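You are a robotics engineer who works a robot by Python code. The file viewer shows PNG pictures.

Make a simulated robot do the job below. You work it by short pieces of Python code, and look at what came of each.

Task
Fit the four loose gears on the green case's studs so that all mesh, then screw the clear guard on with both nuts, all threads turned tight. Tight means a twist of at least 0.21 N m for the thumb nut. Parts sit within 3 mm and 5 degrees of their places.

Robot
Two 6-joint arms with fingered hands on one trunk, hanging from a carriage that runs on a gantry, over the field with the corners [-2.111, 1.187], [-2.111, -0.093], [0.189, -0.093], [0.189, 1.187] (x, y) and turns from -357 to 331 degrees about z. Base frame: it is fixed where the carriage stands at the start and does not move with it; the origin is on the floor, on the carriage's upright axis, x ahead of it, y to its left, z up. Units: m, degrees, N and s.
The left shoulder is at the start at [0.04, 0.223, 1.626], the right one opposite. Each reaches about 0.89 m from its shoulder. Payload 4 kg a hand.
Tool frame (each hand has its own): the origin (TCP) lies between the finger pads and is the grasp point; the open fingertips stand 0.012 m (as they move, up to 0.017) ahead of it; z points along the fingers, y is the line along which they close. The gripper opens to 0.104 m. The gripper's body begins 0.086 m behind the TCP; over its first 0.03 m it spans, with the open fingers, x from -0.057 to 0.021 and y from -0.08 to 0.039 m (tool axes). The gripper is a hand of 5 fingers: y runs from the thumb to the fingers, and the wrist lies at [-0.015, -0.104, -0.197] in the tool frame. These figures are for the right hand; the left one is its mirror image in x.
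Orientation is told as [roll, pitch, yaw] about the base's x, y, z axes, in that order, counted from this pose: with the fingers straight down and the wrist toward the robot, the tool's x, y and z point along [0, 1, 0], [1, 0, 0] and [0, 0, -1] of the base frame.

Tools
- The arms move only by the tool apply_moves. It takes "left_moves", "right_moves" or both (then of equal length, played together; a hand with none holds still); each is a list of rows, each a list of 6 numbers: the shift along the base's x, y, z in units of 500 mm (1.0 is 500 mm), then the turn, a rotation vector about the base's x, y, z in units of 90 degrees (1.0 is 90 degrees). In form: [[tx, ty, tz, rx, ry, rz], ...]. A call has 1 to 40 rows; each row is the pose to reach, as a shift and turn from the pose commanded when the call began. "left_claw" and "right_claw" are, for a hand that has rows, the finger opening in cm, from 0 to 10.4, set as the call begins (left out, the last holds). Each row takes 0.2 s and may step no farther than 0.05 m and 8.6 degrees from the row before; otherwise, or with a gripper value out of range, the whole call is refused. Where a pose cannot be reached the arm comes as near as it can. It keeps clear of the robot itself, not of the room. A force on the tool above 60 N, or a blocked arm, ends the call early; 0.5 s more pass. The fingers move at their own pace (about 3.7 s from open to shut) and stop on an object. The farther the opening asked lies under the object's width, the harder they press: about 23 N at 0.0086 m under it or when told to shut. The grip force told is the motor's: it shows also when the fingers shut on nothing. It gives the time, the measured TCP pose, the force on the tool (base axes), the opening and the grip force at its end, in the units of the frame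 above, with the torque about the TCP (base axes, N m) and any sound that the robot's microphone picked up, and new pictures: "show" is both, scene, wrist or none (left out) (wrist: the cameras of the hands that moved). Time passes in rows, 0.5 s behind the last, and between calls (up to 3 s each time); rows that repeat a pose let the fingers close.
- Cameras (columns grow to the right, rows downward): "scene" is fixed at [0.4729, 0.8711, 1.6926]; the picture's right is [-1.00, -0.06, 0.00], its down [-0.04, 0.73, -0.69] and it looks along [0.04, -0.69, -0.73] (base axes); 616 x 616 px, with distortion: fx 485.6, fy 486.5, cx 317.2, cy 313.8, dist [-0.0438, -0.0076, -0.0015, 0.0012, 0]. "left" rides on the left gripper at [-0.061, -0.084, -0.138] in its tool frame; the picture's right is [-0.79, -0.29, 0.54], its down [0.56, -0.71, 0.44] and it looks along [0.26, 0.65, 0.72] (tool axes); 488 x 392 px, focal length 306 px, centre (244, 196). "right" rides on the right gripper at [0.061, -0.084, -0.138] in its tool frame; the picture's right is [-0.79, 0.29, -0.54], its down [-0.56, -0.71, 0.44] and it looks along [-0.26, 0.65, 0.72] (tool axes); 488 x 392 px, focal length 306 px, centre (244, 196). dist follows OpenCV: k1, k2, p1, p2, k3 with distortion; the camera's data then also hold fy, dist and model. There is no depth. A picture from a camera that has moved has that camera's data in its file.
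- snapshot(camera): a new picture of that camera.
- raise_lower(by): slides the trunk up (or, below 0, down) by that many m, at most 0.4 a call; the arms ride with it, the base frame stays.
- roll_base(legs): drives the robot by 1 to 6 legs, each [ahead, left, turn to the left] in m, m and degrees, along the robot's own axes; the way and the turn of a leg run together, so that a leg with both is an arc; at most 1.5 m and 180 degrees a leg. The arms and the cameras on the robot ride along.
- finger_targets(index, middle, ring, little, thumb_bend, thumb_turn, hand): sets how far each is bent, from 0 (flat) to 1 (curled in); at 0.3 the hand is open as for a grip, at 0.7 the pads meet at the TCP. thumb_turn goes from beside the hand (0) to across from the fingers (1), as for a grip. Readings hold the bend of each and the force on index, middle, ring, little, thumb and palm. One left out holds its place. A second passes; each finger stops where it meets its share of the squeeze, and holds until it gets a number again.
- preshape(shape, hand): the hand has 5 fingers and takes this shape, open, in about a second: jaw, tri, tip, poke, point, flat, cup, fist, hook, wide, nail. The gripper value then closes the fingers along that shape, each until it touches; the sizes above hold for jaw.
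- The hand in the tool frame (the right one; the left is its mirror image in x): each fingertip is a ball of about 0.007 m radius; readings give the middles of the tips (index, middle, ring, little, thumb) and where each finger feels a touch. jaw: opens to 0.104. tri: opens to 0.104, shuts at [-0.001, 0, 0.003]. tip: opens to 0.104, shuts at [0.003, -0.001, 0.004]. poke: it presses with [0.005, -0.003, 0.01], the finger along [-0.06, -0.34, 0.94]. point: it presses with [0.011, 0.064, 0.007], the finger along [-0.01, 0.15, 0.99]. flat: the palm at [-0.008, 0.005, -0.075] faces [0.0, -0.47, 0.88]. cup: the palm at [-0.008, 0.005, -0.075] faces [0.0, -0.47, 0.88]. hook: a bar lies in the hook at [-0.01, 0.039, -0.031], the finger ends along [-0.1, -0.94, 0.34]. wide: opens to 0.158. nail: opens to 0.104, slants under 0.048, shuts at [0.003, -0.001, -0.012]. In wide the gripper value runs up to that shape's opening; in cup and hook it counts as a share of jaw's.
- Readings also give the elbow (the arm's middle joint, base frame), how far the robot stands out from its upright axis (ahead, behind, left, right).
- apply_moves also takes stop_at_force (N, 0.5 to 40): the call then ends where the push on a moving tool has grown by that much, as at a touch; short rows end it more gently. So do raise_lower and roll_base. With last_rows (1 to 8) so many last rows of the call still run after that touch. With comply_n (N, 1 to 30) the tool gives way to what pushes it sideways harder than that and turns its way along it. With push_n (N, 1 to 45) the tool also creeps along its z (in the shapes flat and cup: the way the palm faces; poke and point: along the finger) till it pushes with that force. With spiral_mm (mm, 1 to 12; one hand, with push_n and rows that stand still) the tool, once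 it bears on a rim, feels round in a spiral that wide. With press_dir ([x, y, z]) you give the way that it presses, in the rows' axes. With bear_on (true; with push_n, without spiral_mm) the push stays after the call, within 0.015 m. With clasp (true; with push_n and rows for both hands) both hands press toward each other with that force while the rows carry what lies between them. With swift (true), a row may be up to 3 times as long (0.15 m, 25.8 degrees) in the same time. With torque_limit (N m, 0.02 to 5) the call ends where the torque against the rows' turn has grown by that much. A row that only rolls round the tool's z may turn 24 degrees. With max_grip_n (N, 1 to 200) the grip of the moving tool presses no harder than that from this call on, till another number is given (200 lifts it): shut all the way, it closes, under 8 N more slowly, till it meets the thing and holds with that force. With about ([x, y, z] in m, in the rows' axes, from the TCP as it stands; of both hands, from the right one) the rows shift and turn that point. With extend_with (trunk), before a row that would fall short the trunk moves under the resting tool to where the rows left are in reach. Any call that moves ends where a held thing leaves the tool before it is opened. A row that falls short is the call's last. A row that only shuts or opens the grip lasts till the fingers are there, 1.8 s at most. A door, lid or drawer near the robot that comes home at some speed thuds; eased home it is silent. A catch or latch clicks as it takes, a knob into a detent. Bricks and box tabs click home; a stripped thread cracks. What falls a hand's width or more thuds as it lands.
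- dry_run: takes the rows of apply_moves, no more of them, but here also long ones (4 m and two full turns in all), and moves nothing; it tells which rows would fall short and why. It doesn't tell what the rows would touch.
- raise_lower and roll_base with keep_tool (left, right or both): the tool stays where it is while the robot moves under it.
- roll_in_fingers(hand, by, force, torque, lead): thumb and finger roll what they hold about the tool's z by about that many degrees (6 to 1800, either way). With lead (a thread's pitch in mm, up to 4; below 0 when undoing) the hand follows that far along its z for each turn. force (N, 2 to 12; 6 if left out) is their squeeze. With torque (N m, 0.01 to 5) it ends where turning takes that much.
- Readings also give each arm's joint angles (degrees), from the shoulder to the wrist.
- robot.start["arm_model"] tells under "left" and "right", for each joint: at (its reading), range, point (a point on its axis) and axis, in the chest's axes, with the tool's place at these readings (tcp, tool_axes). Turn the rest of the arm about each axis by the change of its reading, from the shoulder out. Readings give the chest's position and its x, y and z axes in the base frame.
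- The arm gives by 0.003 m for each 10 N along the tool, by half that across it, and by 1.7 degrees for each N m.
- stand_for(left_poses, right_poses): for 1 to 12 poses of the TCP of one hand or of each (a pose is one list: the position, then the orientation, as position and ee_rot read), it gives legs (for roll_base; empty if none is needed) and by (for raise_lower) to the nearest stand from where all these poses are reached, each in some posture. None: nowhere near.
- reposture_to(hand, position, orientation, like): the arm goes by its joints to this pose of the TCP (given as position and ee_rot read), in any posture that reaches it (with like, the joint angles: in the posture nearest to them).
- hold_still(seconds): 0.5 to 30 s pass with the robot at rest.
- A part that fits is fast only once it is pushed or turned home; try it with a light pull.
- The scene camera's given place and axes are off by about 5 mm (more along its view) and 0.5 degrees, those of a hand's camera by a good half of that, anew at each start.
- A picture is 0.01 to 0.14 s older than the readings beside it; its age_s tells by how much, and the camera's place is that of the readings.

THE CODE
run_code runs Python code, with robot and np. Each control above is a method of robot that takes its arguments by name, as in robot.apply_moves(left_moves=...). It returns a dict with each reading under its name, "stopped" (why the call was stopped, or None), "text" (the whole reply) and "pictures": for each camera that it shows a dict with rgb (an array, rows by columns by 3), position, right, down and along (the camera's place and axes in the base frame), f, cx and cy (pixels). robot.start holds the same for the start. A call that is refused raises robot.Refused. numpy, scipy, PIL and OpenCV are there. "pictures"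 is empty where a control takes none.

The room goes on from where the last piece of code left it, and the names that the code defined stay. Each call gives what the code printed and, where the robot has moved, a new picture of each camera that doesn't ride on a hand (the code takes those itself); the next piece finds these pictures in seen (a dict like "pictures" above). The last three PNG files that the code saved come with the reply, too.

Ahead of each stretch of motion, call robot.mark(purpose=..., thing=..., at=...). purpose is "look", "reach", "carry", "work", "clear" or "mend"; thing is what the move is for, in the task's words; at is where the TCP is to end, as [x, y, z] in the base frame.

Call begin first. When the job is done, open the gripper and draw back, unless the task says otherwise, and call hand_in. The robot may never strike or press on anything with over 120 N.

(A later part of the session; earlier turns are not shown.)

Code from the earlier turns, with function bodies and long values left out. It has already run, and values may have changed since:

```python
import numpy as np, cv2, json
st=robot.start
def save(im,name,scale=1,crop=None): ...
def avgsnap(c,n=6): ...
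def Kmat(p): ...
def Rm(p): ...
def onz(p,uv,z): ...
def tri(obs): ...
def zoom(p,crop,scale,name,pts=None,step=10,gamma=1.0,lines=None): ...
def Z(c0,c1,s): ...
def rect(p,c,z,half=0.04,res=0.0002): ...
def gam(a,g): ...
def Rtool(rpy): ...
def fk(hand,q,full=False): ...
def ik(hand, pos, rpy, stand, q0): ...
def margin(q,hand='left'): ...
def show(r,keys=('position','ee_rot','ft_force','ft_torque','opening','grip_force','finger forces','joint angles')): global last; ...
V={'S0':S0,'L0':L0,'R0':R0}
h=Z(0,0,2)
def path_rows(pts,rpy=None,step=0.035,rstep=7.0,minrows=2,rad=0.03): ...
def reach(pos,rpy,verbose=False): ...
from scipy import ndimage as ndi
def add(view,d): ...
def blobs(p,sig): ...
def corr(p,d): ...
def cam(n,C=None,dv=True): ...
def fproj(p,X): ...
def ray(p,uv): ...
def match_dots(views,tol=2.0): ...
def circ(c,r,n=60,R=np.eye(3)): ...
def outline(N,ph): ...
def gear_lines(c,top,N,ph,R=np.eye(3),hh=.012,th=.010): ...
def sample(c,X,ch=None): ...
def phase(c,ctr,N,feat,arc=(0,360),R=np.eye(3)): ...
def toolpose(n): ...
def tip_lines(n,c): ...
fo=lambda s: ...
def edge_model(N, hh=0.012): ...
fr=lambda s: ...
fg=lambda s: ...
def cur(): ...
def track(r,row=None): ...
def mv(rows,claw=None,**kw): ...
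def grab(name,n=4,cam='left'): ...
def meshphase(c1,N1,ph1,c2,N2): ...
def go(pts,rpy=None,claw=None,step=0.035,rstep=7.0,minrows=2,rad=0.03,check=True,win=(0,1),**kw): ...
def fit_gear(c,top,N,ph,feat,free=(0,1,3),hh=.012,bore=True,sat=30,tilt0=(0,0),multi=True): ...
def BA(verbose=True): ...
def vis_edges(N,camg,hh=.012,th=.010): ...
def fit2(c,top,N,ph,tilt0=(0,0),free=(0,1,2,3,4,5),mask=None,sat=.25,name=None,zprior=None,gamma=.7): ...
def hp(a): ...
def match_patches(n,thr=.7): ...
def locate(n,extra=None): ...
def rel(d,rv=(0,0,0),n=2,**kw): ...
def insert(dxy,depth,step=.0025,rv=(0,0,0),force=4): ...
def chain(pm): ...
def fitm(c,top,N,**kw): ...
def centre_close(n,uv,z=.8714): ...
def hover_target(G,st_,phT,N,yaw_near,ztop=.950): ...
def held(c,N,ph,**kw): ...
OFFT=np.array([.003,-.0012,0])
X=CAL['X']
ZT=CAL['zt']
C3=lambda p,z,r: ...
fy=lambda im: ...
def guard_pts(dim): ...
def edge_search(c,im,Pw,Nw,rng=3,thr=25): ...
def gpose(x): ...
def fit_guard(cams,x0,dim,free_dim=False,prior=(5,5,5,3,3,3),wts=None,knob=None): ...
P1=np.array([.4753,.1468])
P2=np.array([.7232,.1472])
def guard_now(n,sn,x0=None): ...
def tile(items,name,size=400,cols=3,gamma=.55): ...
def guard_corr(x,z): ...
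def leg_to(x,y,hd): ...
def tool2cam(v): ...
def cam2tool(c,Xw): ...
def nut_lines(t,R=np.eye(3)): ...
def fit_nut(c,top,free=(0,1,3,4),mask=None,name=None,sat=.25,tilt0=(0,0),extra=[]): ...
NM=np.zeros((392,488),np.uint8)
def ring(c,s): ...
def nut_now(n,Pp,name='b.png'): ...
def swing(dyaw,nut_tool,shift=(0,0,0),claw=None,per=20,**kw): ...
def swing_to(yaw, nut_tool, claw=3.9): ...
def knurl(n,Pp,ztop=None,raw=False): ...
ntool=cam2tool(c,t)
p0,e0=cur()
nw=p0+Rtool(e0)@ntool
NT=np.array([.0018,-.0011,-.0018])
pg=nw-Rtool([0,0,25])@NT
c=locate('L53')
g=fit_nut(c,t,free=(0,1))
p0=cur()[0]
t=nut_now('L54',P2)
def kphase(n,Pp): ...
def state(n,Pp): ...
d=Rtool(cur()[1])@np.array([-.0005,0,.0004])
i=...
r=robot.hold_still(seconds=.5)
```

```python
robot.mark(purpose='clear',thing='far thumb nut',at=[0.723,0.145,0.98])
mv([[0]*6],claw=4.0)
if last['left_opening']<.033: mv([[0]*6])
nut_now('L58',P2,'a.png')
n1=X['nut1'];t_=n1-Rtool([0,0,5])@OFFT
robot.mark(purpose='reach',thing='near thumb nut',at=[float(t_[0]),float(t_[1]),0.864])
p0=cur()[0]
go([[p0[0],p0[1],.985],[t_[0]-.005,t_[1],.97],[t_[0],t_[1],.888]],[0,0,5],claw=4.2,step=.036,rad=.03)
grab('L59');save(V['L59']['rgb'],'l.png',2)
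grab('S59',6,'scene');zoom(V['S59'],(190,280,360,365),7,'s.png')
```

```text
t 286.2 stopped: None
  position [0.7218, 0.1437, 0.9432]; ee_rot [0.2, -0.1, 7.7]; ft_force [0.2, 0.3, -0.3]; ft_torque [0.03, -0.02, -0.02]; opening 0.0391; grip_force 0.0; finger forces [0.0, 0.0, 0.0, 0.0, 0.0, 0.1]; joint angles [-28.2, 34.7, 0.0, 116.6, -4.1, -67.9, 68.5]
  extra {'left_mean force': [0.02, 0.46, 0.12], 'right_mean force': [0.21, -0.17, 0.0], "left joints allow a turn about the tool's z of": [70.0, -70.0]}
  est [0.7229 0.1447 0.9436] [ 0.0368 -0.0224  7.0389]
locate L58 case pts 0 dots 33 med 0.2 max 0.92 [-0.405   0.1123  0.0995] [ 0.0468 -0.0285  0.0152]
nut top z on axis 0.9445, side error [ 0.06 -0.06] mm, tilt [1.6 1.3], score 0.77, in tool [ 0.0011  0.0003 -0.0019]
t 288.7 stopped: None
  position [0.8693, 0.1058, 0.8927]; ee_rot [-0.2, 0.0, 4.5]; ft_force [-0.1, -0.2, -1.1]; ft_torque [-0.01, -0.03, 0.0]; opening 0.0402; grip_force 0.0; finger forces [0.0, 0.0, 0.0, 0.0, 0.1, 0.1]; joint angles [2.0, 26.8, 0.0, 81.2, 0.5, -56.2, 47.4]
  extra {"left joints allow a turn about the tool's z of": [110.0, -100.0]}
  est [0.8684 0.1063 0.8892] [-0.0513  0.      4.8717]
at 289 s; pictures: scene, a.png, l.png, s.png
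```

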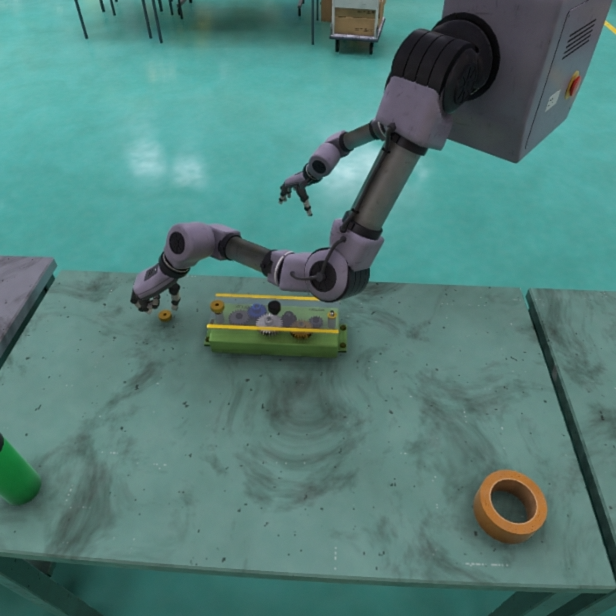

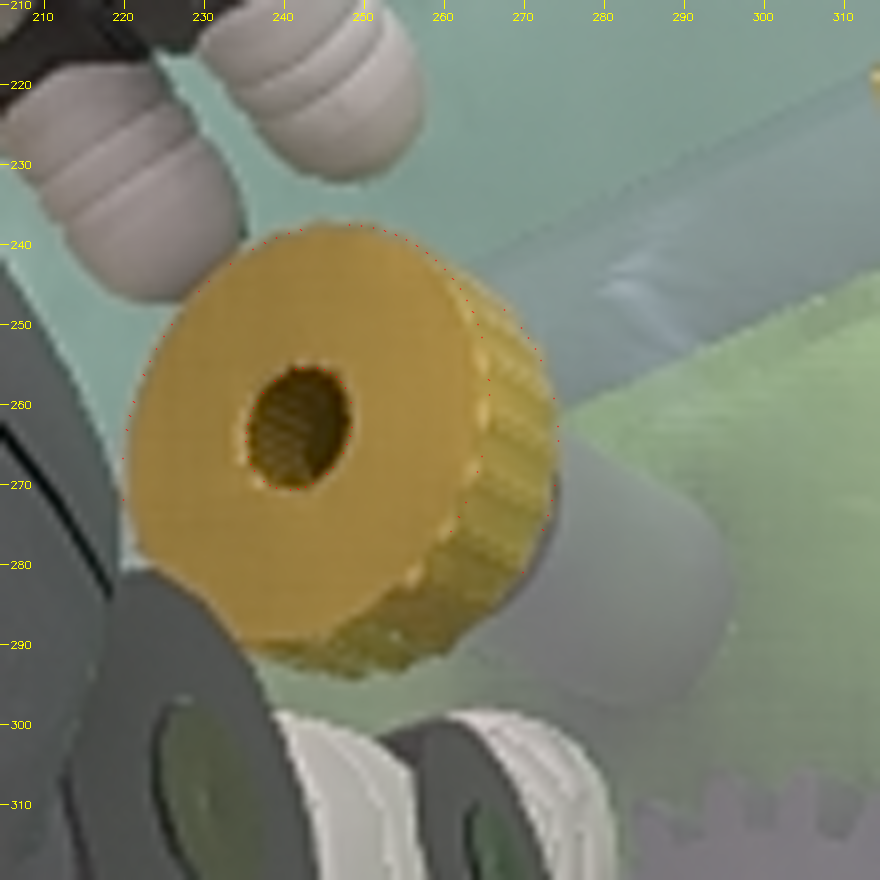

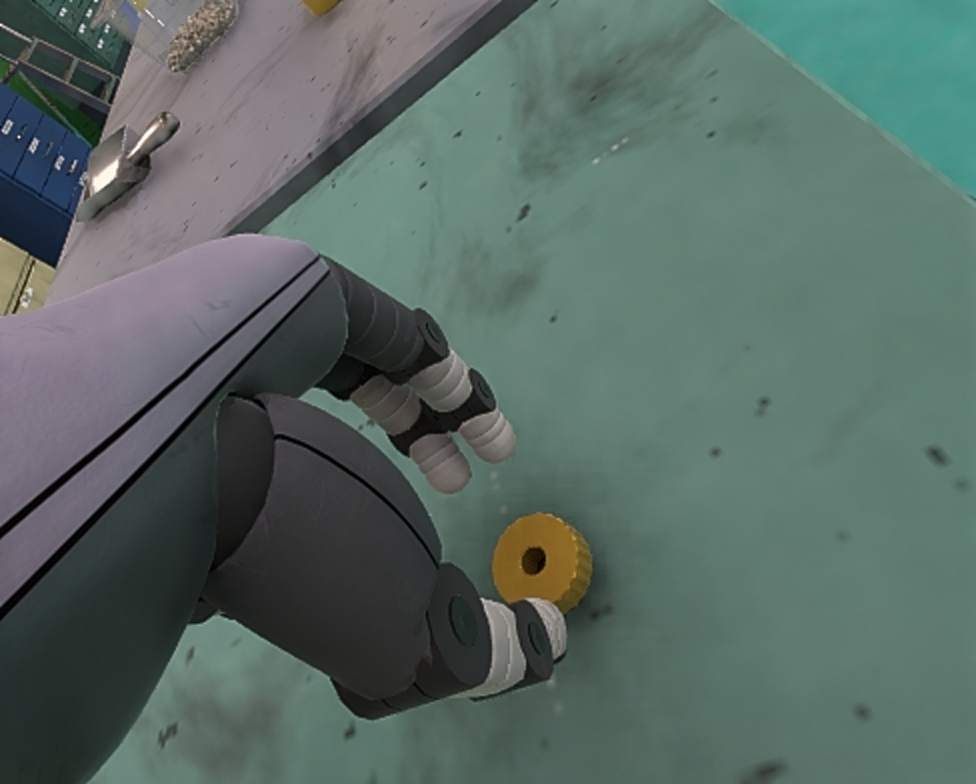

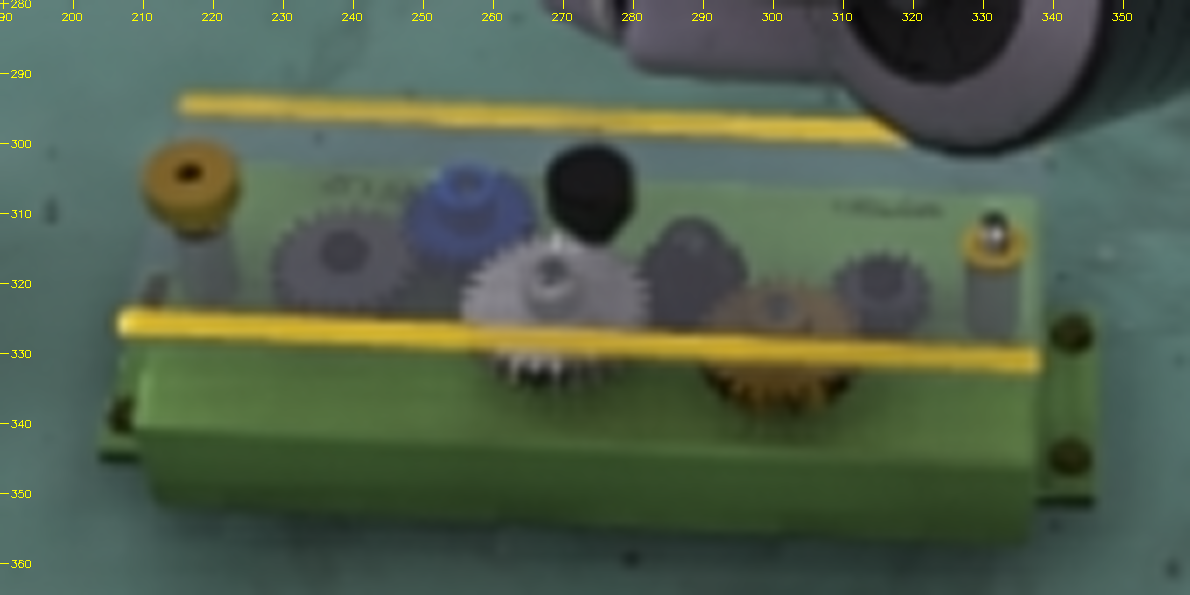

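```python
track(last)
add('L59',dict(nut1=h(533.5,561)))
c=locate('L59');nt=fit_nut(c,onz(c,h(533.5,561),ZT+.016),free=(0,1))[0];print(nt)
NT=np.array([.0012,-.0008,-.0017])
d=nt-Rm(c).T@tool2cam(NT)-c['position'];print(d)
assert np.abs(d[:2]).max()<.008
p0=cur()[0]
go([p0+[d[0],d[1],d[2]*.4],p0+d],[0,0,5],step=.008,stop_at_force=5)
grab('L60');c=locate('L60');nt=fit_nut(c,nt,free=(0,1))[0];d=nt-Rm(c).T@tool2cam(NT)-c['position'];print(d)
assert np.abs(d).max()<.004
mv([list(d/.5)+[0,0,0]]*7,claw=0,max_grip_n=9);print(last['left_fingertips'])
grab('L61');c=locate('L61')
N0=fit_nut(c,nt,free=(0,1),mask=NM,name='a.png');print(N0,cam2tool(c,N0[0]))
NC=Rm(c)@(N0[0]-c['position'])
for stand in [(-.04,-.07,1.426,-18),(-.02,-.07,1.426,-14),(-.07,-.07,1.426,-18)]:
    print(stand)
    for y in [90,60,30,0,-30,-60,-90]:
        q,e=ik('left',[*P1,.945],[0,0,y],stand,st['left_joint angles']);print('  ',y,np.round(q),round(e))
```

```text
locate L59 case pts 1 dots 11 med 0.37 max 0.99 [0.2437 0.3333 0.6318] [-0.079   0.0397  0.1227]
[0.867  0.1094 0.8652]
[-0.0014  0.0008 -0.028 ]
t 290.7 stopped: stopped in row 5 (left hand): the force on the tool changed by as much as was asked; the commanded pose now lies on the row's line, as far along as the tool got
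  position [0.8689, 0.1063, 0.8629]; ee_rot [-0.2, -0.1, 4.9]; ft_force [-0.3, 0.2, 1.1]; ft_torque [0.0, -0.02, 0.04]; opening 0.0422; grip_force 0.1; finger forces [0.2, 0.0, 0.1, 0.0, 0.0, 0.0]; joint angles [3.4, 24.5, 0.0, 74.7, -1.9, -51.2, 47.9]
  extra {"left joints allow a turn about the tool's z of": [100.0, -90.0], 'stopped in row 5 (left hand)': "the force on the tool changed by as much as was asked; the commanded pose now lies on the row's line, as far along as the tool got"}
  est [0.8689 0.1063 0.8629] [-0.2 -0.1  4.9]
locate L60 case pts 0 dots 9 med 0.17 max 0.77 [ 0.2423 -0.0707 -0.5235] [ 0.0588 -0.0041  0.1453]
[-0.0008  0.0006  0.002 ]
t 292.6 stopped: None
  position [0.8672, 0.109, 0.8644]; ee_rot [-0.2, -0.1, 4.9]; ft_force [-0.6, 0.0, 0.6]; ft_torque [0.01, -0.02, 0.01]; opening 0.0226; grip_force 7.2; finger forces [4.2, 2.8, 0.0, 0.0, 6.9, 0.0]; joint angles [3.0, 24.8, 0.0, 75.4, -1.7, -51.4, 48.0]
  extra {'left_mean force': [-0.05, -0.08, -0.12], 'left_touch': [[-0.0054, 0.0128, 0.0043], [0.0068, 0.0133, 0.003], None, None, [0.001, -0.0152, 0.0024]], 'right_mean force': [-0.05, 0.03, -0.15], "left joints allow a turn about the tool's z of": [100.0, -90.0]}
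  est [0.8676 0.1079 0.8646] [-0.2 -0.1  4.9]
[[-0.0067, 0.0171, 0.0049], [0.0109, 0.017, 0.0025], [0.0264, -0.0074, -0.0621], [0.042, -0.009, -0.0675], [-0.0001, -0.0218, 0.0031]]
locate L61 case pts 0 dots 11 med 0.46 max 0.86 [0.3319 0.0351 0.0253] [ 0.0051 -0.0825  0.0926]
(array([0.8671, 0.1098, 0.8652]), array([0., 0.]), np.float64(0.7545118173107501)) [ 0.0008 -0.0006 -0.0019]
(-0.04, -0.07, 1.426, -18)
   90 [  11.   -2.    0.   87.  -38. -107.  100.] 0
   60 [  2.  -1.   0.  98. -37. -91.  74.] 0
   30 [ -5.   4.   0. 107. -24. -77.  50.] 0
   0 [-11.  15.   0. 113.  -0. -68.  25.] 0
   -30 [-12.  28.   0. 113.  29. -62.  -1.] 0
   -60 [ -7.  37.   0. 108.  57. -66. -34.] 0
   -90 [  3.  36.   0.  98.  70. -84. -66.] 0
(-0.02, -0.07, 1.426, -14)
   90 [  11.   -7.    0.   87.  -44. -104.   97.] 0
   60 [  2.  -7.   0.  98. -42. -88.  71.] 0
   30 [ -5.  -2.   0. 107. -28. -75.  44.] 0
   0 [ -9.   8.   0. 113.  -3. -69.  18.] 0
   -30 [-10.  21.   0. 114.  26. -66.  -8.] 0
   -60 [ -5.  30.   0. 109.  53. -72. -38.] 0
   -90 [  5.  30.   0.  99.  65. -90. -67.] 0
(-0.07, -0.07, 1.426, -18)
   90 [  16.   -0.    0.   80.  -37. -106.  101.] 0
   60 [  7.   0.   0.  92. -36. -90.  75.] 0
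   30 [ -1.   5.   0. 102. -22. -77.  50.] 0
   0 [ -6.  15.   0. 108.   1. -68.  24.] 0
   -30 [ -7.  27.   0. 108.  30. -63.  -4.] 0
   -60 [ -1.  35.   0. 102.  57. -69. -38.] 0
   -90 [ 10.  33.   0.  91.  68. -87. -69.] 0
at 293 s; pictures: scene, a.png
```

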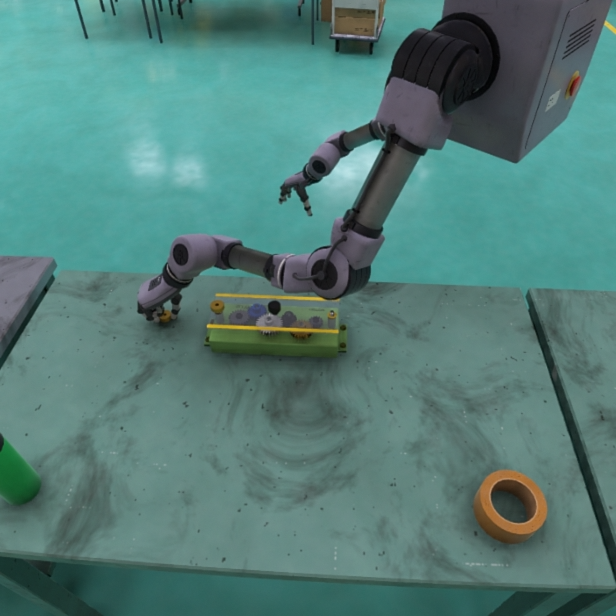

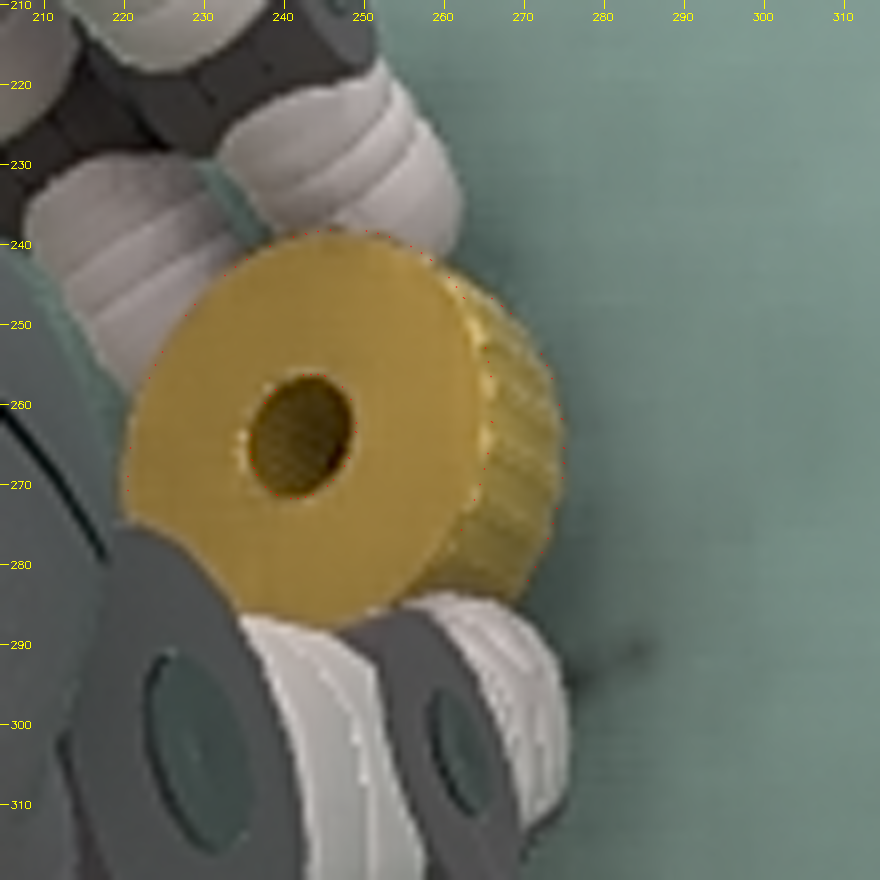

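```python
robot.mark(purpose='carry',thing='near thumb nut',at=[0.477,0.146,0.948])
p0=cur()[0]
go([[p0[0]-.002,p0[1],.935],[.80,.125,.995],[.57,.147,.995]],[0,0,35],step=.04,rad=.035,win=(.15,1))
lg=leg_to(-.05,-.065,-22);print(lg)
r=robot.roll_base(legs=[lg],keep_tool='left');show(r);track(r);print(r['robot x, y, heading'],r['right_position'])
assert not r['stopped']
yaw=60;tgt=np.r_[P1,.961]-Rtool([0,0,yaw])@np.array([.0018,-.0006,0]);print(tgt)
go([[tgt[0]+.003,tgt[1],.992],tgt],[0,0,yaw],step=.03,rad=.025)
grab('L62');c=locate('L62')
N1=fit_nut(c,c['position']+Rm(c).T@NC,free=(0,1),mask=NM,name='b.png',extra=[C3(P1,.928,.004),C3(P1,.928,.01),C3(P1,.894,.009)]);print(N1,N1[0][:2]-P1,cam2tool(c,N1[0]))
save(V['L62']['rgb'],'l.png',2)
```

```text
t 295.7 stopped: None
  position [0.5668, 0.1439, 0.9937]; ee_rot [0.3, 0.0, 35.1]; ft_force [-0.7, -0.6, -0.8]; ft_torque [0.02, 0.0, 0.01]; opening 0.0206; grip_force 9.2; finger forces [5.3, 4.0, 0.0, 0.0, 9.1, 0.1]; joint angles [-36.6, 2.0, 0.0, 136.6, -33.9, -88.8, 71.2]
  extra {'left_touch': [[-0.0052, 0.0134, 0.0037], [0.0071, 0.0134, 0.0033], None, None, [0.0013, -0.0152, 0.003]], "left joints allow a turn about the tool's z of": [50.0, -30.0]}
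  est [0.5683 0.1453 0.9943] [ 0.1633  0.     35.0544]
[-0.17323346756645855, -0.1422204142983338, 15.5]
t 300.8 stopped: None
  position [0.5729, 0.1389, 0.9938]; ee_rot [0.0, 0.0, 35.3]; ft_force [0.9, 0.2, -1.2]; ft_torque [0.01, -0.03, -0.01]; opening 0.0213; grip_force 9.3; finger forces [5.1, 4.4, 0.0, 0.0, 9.2, 0.1]; joint angles [9.8, 11.2, 0.0, 97.4, -19.6, -86.5, 55.1]
  extra {'left_touch': [[-0.0052, 0.013, 0.0044], [0.0065, 0.0124, 0.0043], None, None, [0.0011, -0.0156, 0.0027]]}
[-0.0413, -0.0664, -22.2] [0.4962, -0.3818, 0.7809]
[0.4772 0.1464 0.961 ]
t 302.4 stopped: None
  position [0.4768, 0.148, 0.9624]; ee_rot [0.0, 0.1, 60.4]; ft_force [-0.9, 0.3, -0.2]; ft_torque [0.01, -0.02, 0.01]; opening 0.0207; grip_force 9.5; finger forces [5.6, 3.7, 0.0, 0.1, 8.9, 0.0]; joint angles [0.3, 3.4, 0.0, 102.8, -33.5, -96.4, 76.6]
  extra {'left_touch': [[-0.0049, 0.0133, 0.0038], [0.0061, 0.013, 0.0039], None, None, [0.0001, -0.0155, 0.002]], "left joints allow a turn about the tool's z of": [190.0, -30.0]}
  est [0.477  0.1472 0.9617] [ 0.      0.052  60.2081]
locate L62 case pts 2 dots 12 med 0.2 max 0.74 [-0.3081 -0.1112  0.73  ] [-0.0616 -0.0393  0.0262]
(array([0.4762, 0.1473, 0.9635]), array([0., 0.]), np.float64(0.7602114204536748)) [0.0009 0.0005] [ 0.0004 -0.0009 -0.0019]
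at 302 s; pictures: scene, b.png, l.png
```

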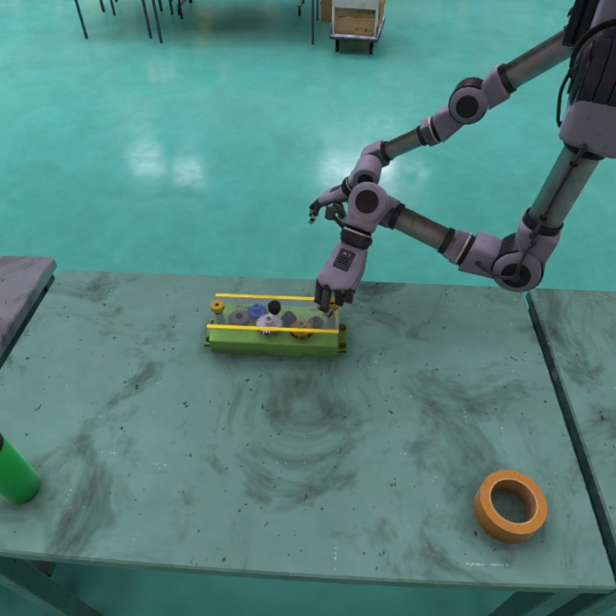

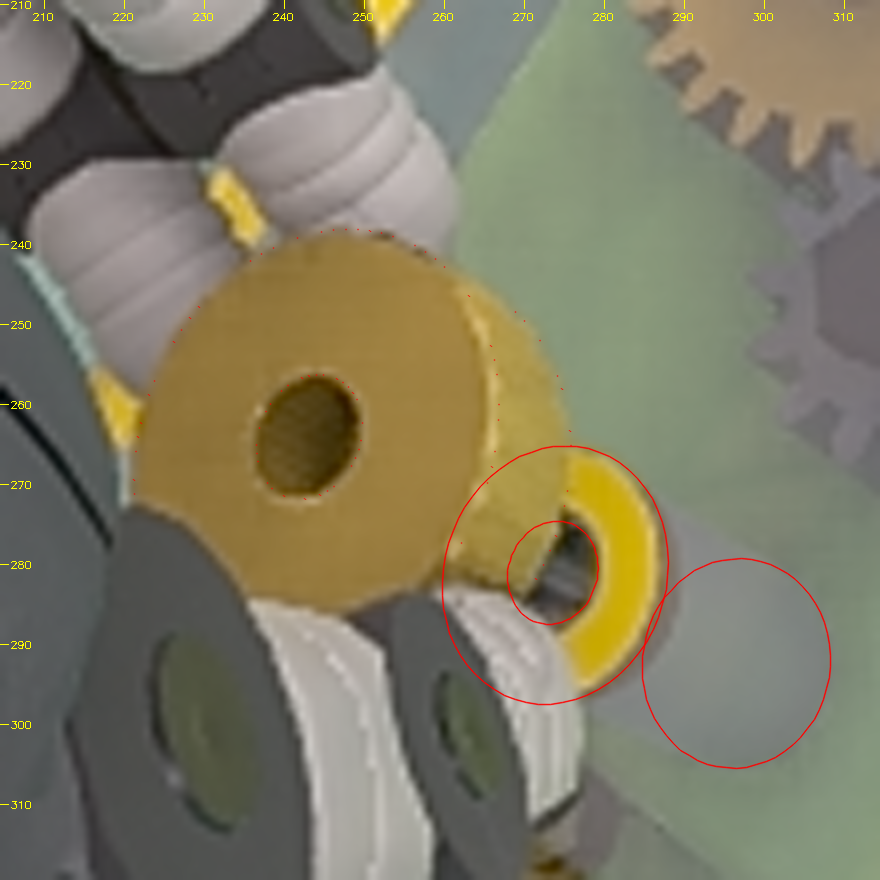

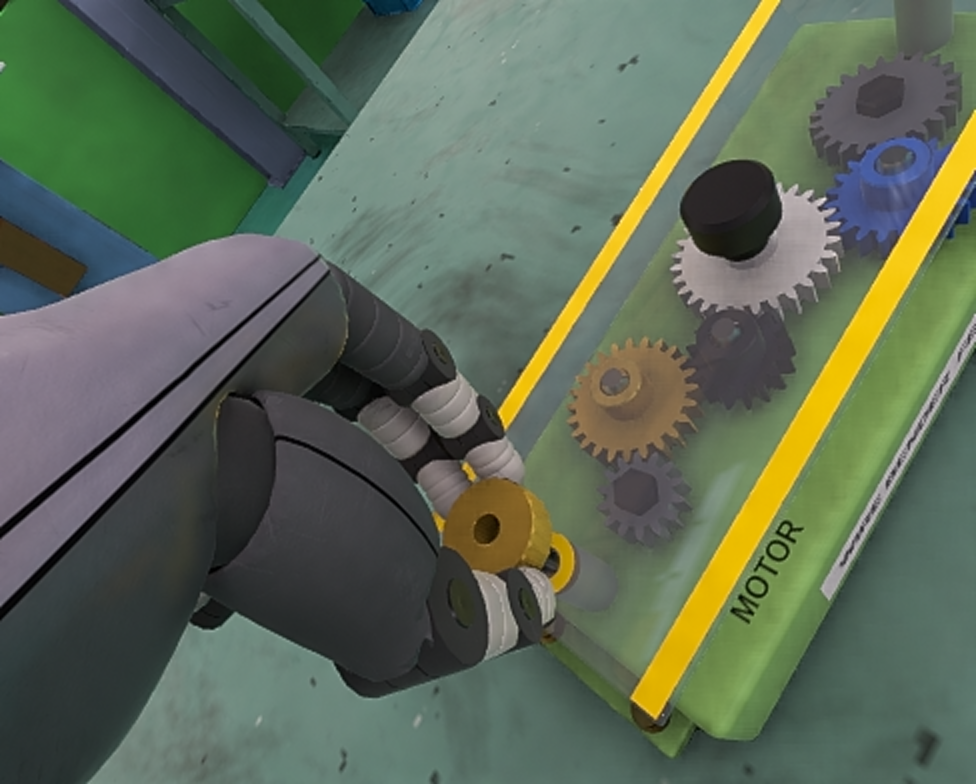

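```python
dxy=P1-N1[0][:2]
zs=[.003,.006,.0085,.010,.0115,.0128,.014,.015]
mv([[dxy[0]/.5,dxy[1]/.5,-z/.5,0,0,0] for z in zs],stop_at_force=4)
t=nut_now('L63',P1)
```

```text
t 304.3 stopped: None
  position [0.476, 0.1459, 0.9481]; ee_rot [0.0, 0.1, 60.3]; ft_force [-0.4, -0.9, 1.7]; ft_torque [0.0, -0.01, -0.02]; opening 0.0217; grip_force 9.1; finger forces [5.0, 4.0, 0.1, 0.0, 9.7, 0.1]; joint angles [-0.3, 3.3, 0.0, 100.7, -33.5, -94.1, 78.0]
  extra {'left_touch': [[-0.0045, 0.0111, 0.0034], [0.0073, 0.0125, 0.0029], None, None, [0.0004, -0.0147, 0.0028]], "left joints allow a turn about the tool's z of": [190.0, -40.0]}
  est [0.476  0.1465 0.9472] [ 0.      0.0689 60.2404]
locate L63 case pts 2 dots 14 med 0.14 max 0.92 [-0.1898  0.4814 -1.0591] [ 0.0559  0.0025 -0.0188]
nut top z on axis 0.9501, side error [0.06 0.01] mm, tilt [-0.6  2.1], score 0.74, in tool [ 0.0006 -0.0015 -0.0033]
at 304 s; pictures: scene, b.png
```

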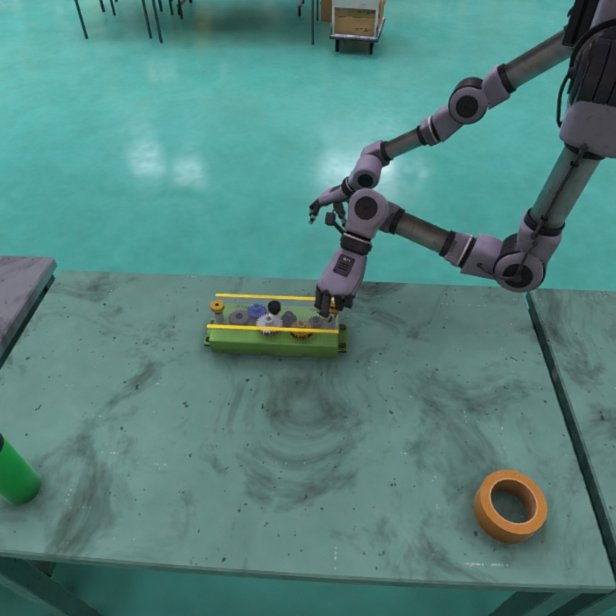

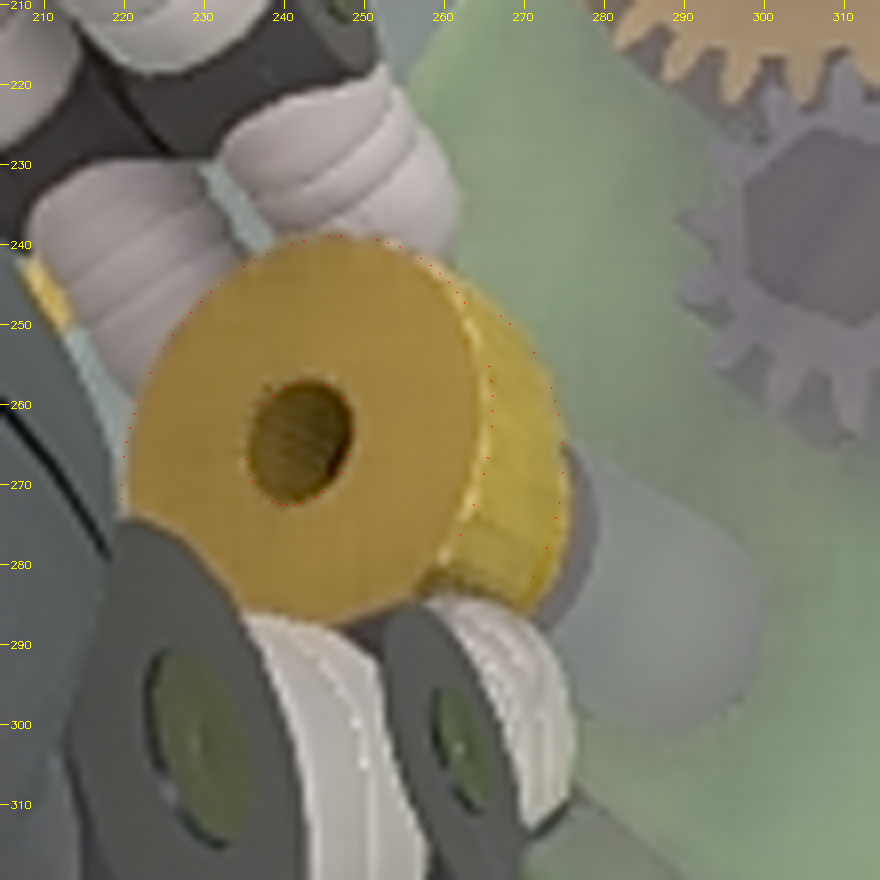

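```python
robot.mark(purpose='work',thing='near thumb nut',at=[0.476,0.146,0.943])
NT=np.array([.001,-.0008,-.002])
swing(-160,NT,[0,0,-.0005],per=16,torque_limit=.12)
t=nut_now('L64',P1)
```

```text
t 306.8 stopped: None
  position [0.4726, 0.1461, 0.9471]; ee_rot [0.4, -0.2, -99.8]; ft_force [1.8, 1.6, 0.8]; ft_torque [0.0, 0.0, 0.05]; opening 0.0227; grip_force 9.1; finger forces [4.2, 5.0, 0.0, 0.0, 10.0, 0.0]; joint angles [0.1, 42.0, 0.0, 97.8, 77.6, -84.0, -72.7]
  extra {'left_touch': [[-0.005, 0.012, 0.0047], [0.0076, 0.0132, 0.0028], None, None, [0.0001, -0.0162, 0.0025]], "left joints allow a turn about the tool's z of": [30.0, -200.0]}
  est [0.4734 0.1458 0.9468] [  0.1083  -0.0039 -99.7706]
locate L64 case pts 0 dots 13 med 0.12 max 0.43 [-0.5724  0.2012 -0.1799] [ 0.0554 -0.0994  0.0699]
nut top z on axis 0.9485, side error [0.22 0.12] mm, tilt [-0.   3.2], score 0.78, in tool [ 0.0009 -0.001  -0.0025]
at 307 s; pictures: scene, b.png
```

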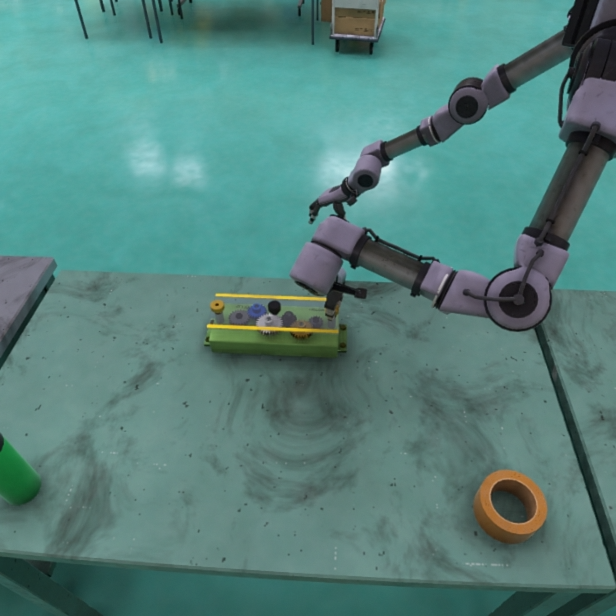

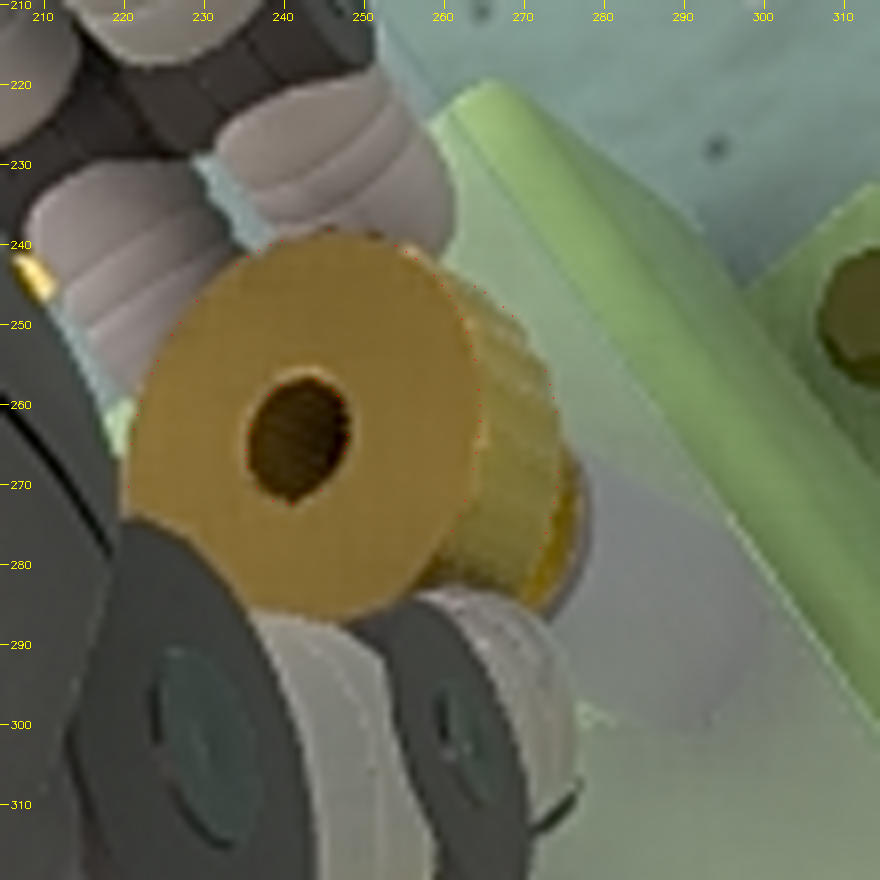

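```python
import io,contextlib
def quiet(f,*a,**k):
    with contextlib.redirect_stdout(io.StringIO()): return f(*a,**k)
def brief(tag):
    ex=[k+': '+str(v) for k,v in last.items() if 'sound' in k.lower() or 'hear' in k.lower()]
    print(tag,last['time'],last['stopped'],last['left_position'],last['left_ee_rot'],'F',last['left_ft_force'],'T',last['left_ft_torque'],last['left_opening'],last['left_finger forces'],ex)
NS=[0]
def regrip(yaw,grip=9,shift=(0,0,0)):
    quiet(mv,[[0]*6],claw=3.8)
    if last['left_opening']<.032: quiet(mv,[[0]*6])
    assert last['left_opening']>.031
    quiet(swing,yaw-cur()[1][2],NT,shift,per=21);assert not last['stopped']
    quiet(mv,[[0]*6],claw=0,max_grip_n=grip)
    if last['left_grip_force']<grip*.6: quiet(mv,[[0]*6])
    brief(' grip')
def stroke(deg=180,shift=(0,0,0)):
    regrip(75,shift=shift)
    assert np.linalg.norm(last['left_ft_force'])<7
    quiet(swing,-deg,NT,[0,0,-.00125*deg/360],per=15,torque_limit=.15);brief(' turn')
    NS[0]+=1;n='L7%02d'%NS[0];t=quiet(nut_now,n,P1);print('   nut z',t[2].round(4),cam2tool(cam(n),t)*1e3)
    return bool(last['stopped']) or last['left_ft_torque'][2]>.1 or np.linalg.norm(last['left_ft_force'])>6
for i in range(4):
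    if stroke(shift=(0,0,.0004 if i==0 else 0)): break
```

```text
grip 312.3 None [0.475, 0.149, 0.9466] [0.0, -0.1, 74.9] F [0.5, 0.2, 0.7] T [-0.01, 0.0, 0.0] 0.0236 [3.0, 2.4, 0.1, 0.0, 4.9, 0.0] []
 turn 315.3 None [0.4732, 0.1464, 0.9461] [0.4, -0.1, -105.3] F [2.5, 0.4, 1.0] T [0.06, -0.02, 0.02] 0.0237 [3.4, 4.4, 0.1, 0.1, 8.6, 0.1] []
   nut z 0.948 [ 1.3798 -1.7794 -2.7006]
 grip 321.0 None [0.4767, 0.1463, 0.9459] [-0.1, 0.0, 74.8] F [1.2, -0.2, 0.0] T [0.02, 0.04, 0.02] 0.0242 [3.5, 2.5, 0.1, 0.0, 4.9, 0.0] []
 turn 323.9 None [0.4725, 0.1473, 0.9449] [0.4, -0.2, -105.3] F [1.2, -0.3, 0.6] T [0.03, -0.02, 0.04] 0.0235 [4.2, 3.8, 0.0, 0.0, 8.2, 0.0] []
   nut z 0.9471 [ 1.8504 -1.282  -3.1773]
 grip 329.1 None [0.4756, 0.1467, 0.9456] [0.0, 0.1, 74.9] F [0.5, -0.1, 1.3] T [0.01, -0.02, 0.04] 0.0228 [5.6, 3.4, 0.1, 0.0, 8.5, 0.0] []
 turn 332.0 None [0.4739, 0.1458, 0.9438] [0.3, -0.2, -105.0] F [0.7, 0.2, -0.5] T [-0.04, 0.04, 0.05] 0.0223 [5.0, 3.4, 0.1, 0.0, 9.1, 0.1] []
   nut z 0.9467 [ 1.3393 -1.2476 -3.4457]
 grip 337.7 None [0.4757, 0.1468, 0.9438] [0.2, -0.1, 75.0] F [0.5, 0.8, 0.2] T [0.0, -0.01, 0.04] 0.0259 [2.0, 2.4, 0.0, 0.0, 4.1, 0.1] []
 turn 340.6 None [0.4731, 0.1454, 0.9443] [0.2, -0.4, -105.4] F [2.4, 2.1, 0.4] T [0.02, 0.01, 0.0] 0.0249 [2.2, 3.7, 0.1, 0.0, 7.8, 0.0] []
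   nut z 0.9463 [ 1.1993 -1.7659 -3.0649]
at 341 s; pictures: scene, b.png
```

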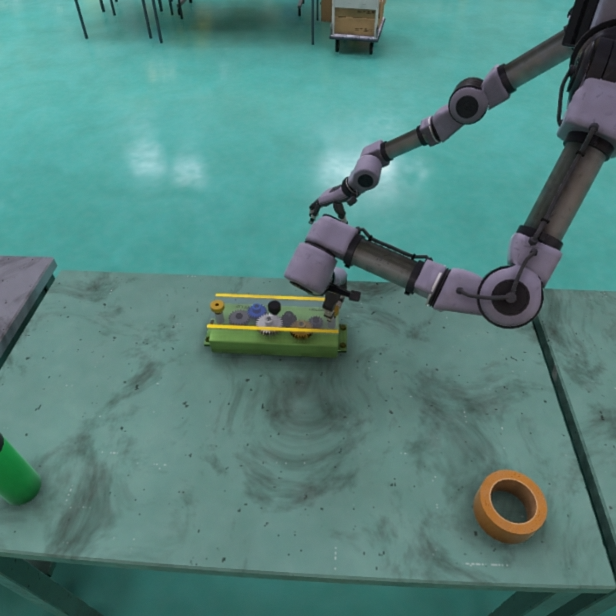

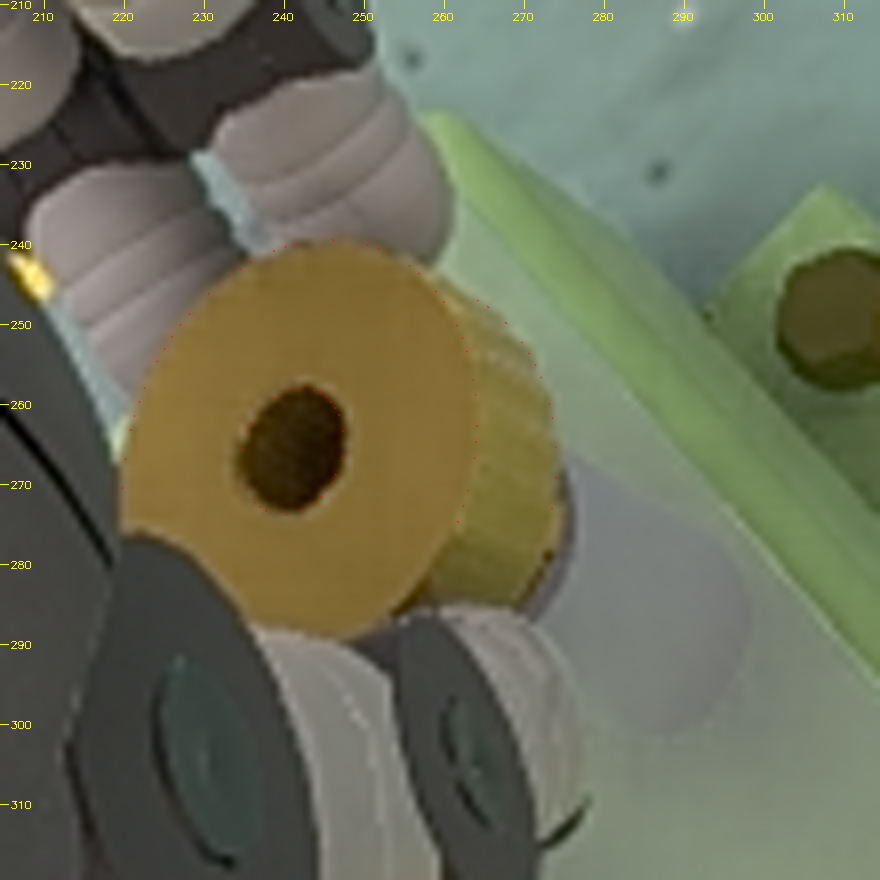

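```python
for i in range(4):
    if stroke(shift=(.0003,.0002,.0008) if i==0 else (0,0,0)): break
```

```text
grip 346.1 None [0.4763, 0.1472, 0.944] [0.2, 0.0, 75.0] F [0.5, -0.6, -0.3] T [0.01, -0.04, 0.01] 0.0249 [2.9, 2.3, 0.0, 0.0, 4.9, 0.0] []
 turn 349.0 None [0.4726, 0.1459, 0.9427] [0.4, -0.3, -105.0] F [0.6, -0.1, 0.9] T [-0.02, 0.04, 0.01] 0.0213 [4.6, 3.6, 0.1, 0.1, 7.9, 0.0] []
   nut z 0.946 [ 1.4906 -1.4097 -3.2621]
 grip 354.2 None [0.4759, 0.1465, 0.9424] [0.2, 0.0, 74.8] F [1.5, 0.9, 0.3] T [-0.01, -0.05, 0.04] 0.0222 [5.4, 3.7, 0.0, 0.0, 8.0, 0.0] []
 turn 357.1 None [0.4715, 0.1462, 0.9437] [0.3, 0.0, -105.0] F [0.4, -0.3, 0.4] T [-0.02, 0.04, 0.05] 0.0215 [4.9, 2.9, 0.0, 0.0, 8.6, 0.1] []
   nut z 0.9453 [ 1.588  -1.3662 -2.881 ]
 grip 362.5 None [0.477, 0.1471, 0.9425] [0.3, -0.1, 75.0] F [2.3, 1.1, -0.3] T [0.03, 0.0, 0.04] 0.0216 [6.2, 3.6, 0.0, 0.0, 9.1, 0.0] []
 turn 365.4 None [0.4721, 0.1473, 0.9427] [0.0, -0.2, -105.1] F [-1.3, -2.0, -0.8] T [0.0, 0.03, 0.03] 0.0211 [6.2, 4.0, 0.1, 0.0, 8.2, 0.1] []
   nut z 0.9444 [ 2.02   -1.1893 -1.9036]
 grip 371.1 None [0.4745, 0.1482, 0.9413] [0.3, 0.0, 74.9] F [-0.7, 1.8, -0.1] T [0.0, -0.02, 0.02] 0.0235 [3.1, 2.6, 0.0, 0.1, 4.6, 0.1] []
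 turn 373.5 stopped in row 10 (left hand): the torque grew by the amount asked; the commanded pose is now the measured one [0.4732, 0.1438, 0.9418] [0.3, -0.2, -47.8] F [-3.0, -2.6, 0.5] T [-0.04, 0.0, 0.04] 0.0237 [4.1, 5.5, 0.0, 0.0, 8.0, 0.0] []
   nut z 0.9449 [ 3.1205 -1.9695 -3.398 ]
at 373 s; pictures: scene, b.png
```

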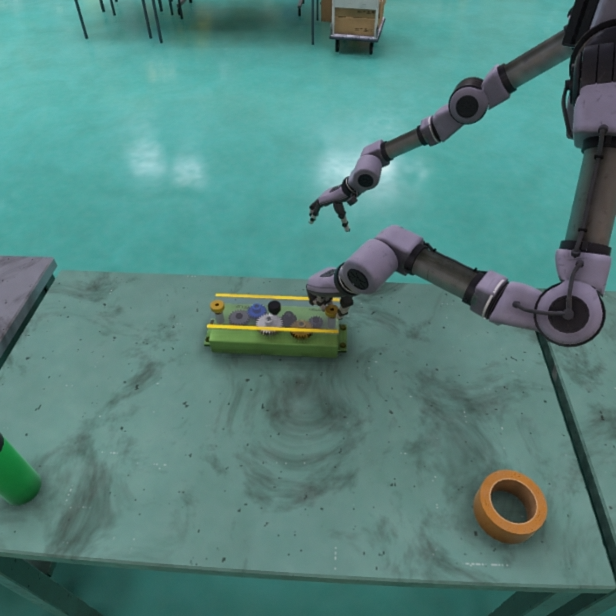

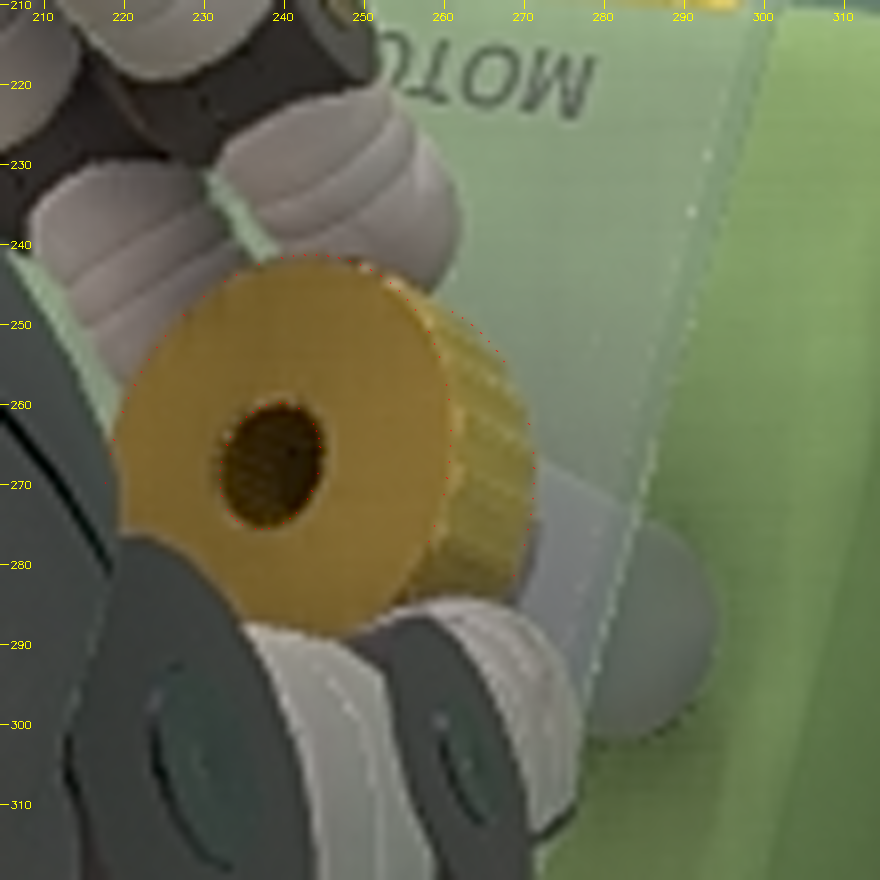

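```python
mv([[0]*6],claw=0,max_grip_n=200)
tq=state('L80',P1)
for i in range(9):
    stp=8 if tq<.12 else (5 if tq<.22 else 3)
    quiet(swing,-stp,NT,per=3,torque_limit=max(.1,.36-max(tq,0)));brief('step')
    tq=state('L81%d'%i,P1)
    if tq>.295 or np.linalg.norm(last['left_ft_force'])>10: break
zoom(V['L81%d'%i],(195,200,315,330),6,'l.png',gamma=.7)
```

```text
t 374.1 stopped: None
  position [0.4728, 0.1434, 0.9417]; ee_rot [0.2, -0.3, -47.9]; ft_force [-3.2, -3.0, -0.4]; ft_torque [-0.05, -0.01, 0.04]; opening 0.0215; grip_force 23.0; finger forces [10.2, 13.3, 0.0, 0.0, 21.0, 0.0]; joint angles [-17.6, 41.0, 0.0, 113.3, 46.4, -53.9, -13.4]
  extra {'left_mean force': [-2.94, -2.9, 0.21], 'left_touch': [[-0.0045, 0.0118, 0.0038], [0.0089, 0.0117, 0.0035], None, None, [0.0013, -0.0163, 0.0026]], 'right_mean force': [0.15, 0.02, 0.15], "left joints allow a turn about the tool's z of": [90.0, -150.0]}
  est [0.473  0.1436 0.9417] [  0.2495  -0.2505 -47.8505]
locate L80 case pts 1 dots 17 med 0.12 max 0.38 [0.7021 0.748  0.0223] [-0.0789  0.0285  0.1221]
   >> knurl 11.9 2.9 z 0.9448 tool [ 3.4728 -2.1942 -3.3469] torque on nut 0.031
step 375.2 None [0.4735, 0.144, 0.9418] [0.4, -0.2, -55.6] F [-1.9, -2.2, 0.1] T [-0.01, 0.0, 0.19] 0.019 [10.0, 14.7, 0.1, 0.0, 23.3, 0.0] []
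locate L810 case pts 0 dots 19 med 0.16 max 0.44 [ 0.2097  0.635  -0.2806] [-0.0176  0.0575  0.0131]
   >> knurl 11.9 2.5 z 0.9449 tool [ 2.3643 -2.6945 -3.2887] torque on nut 0.184
step 376.1 None [0.4724, 0.1428, 0.9426] [0.4, -0.4, -60.4] F [-1.5, -3.2, 1.3] T [-0.04, 0.0, 0.27] 0.0184 [9.9, 17.4, 0.0, 0.1, 26.1, 0.0] []
locate L811 case pts 0 dots 16 med 0.17 max 0.61 [ 0.1218  0.5252 -0.0623] [0.0336 0.0986 0.0069]
   >> knurl 9.6 2.6 z 0.945 tool [ 2.9723 -1.9007 -3.2827] torque on nut 0.270
step 376.7 None [0.4724, 0.1428, 0.9424] [0.6, -0.1, -63.4] F [-5.0, -2.4, 1.5] T [-0.07, -0.07, 0.31] 0.0184 [9.3, 16.8, 0.0, 0.1, 27.9, 0.0] []
locate L812 case pts 0 dots 17 med 0.28 max 0.59 [ 2.03   -0.1352 -0.7562] [-0.0102  0.1498 -0.0215]
   >> knurl 5.5 2.9 z 0.9448 tool [ 2.4227 -2.2548 -3.407 ] torque on nut 0.297
at 377 s; pictures: scene, l.png
```

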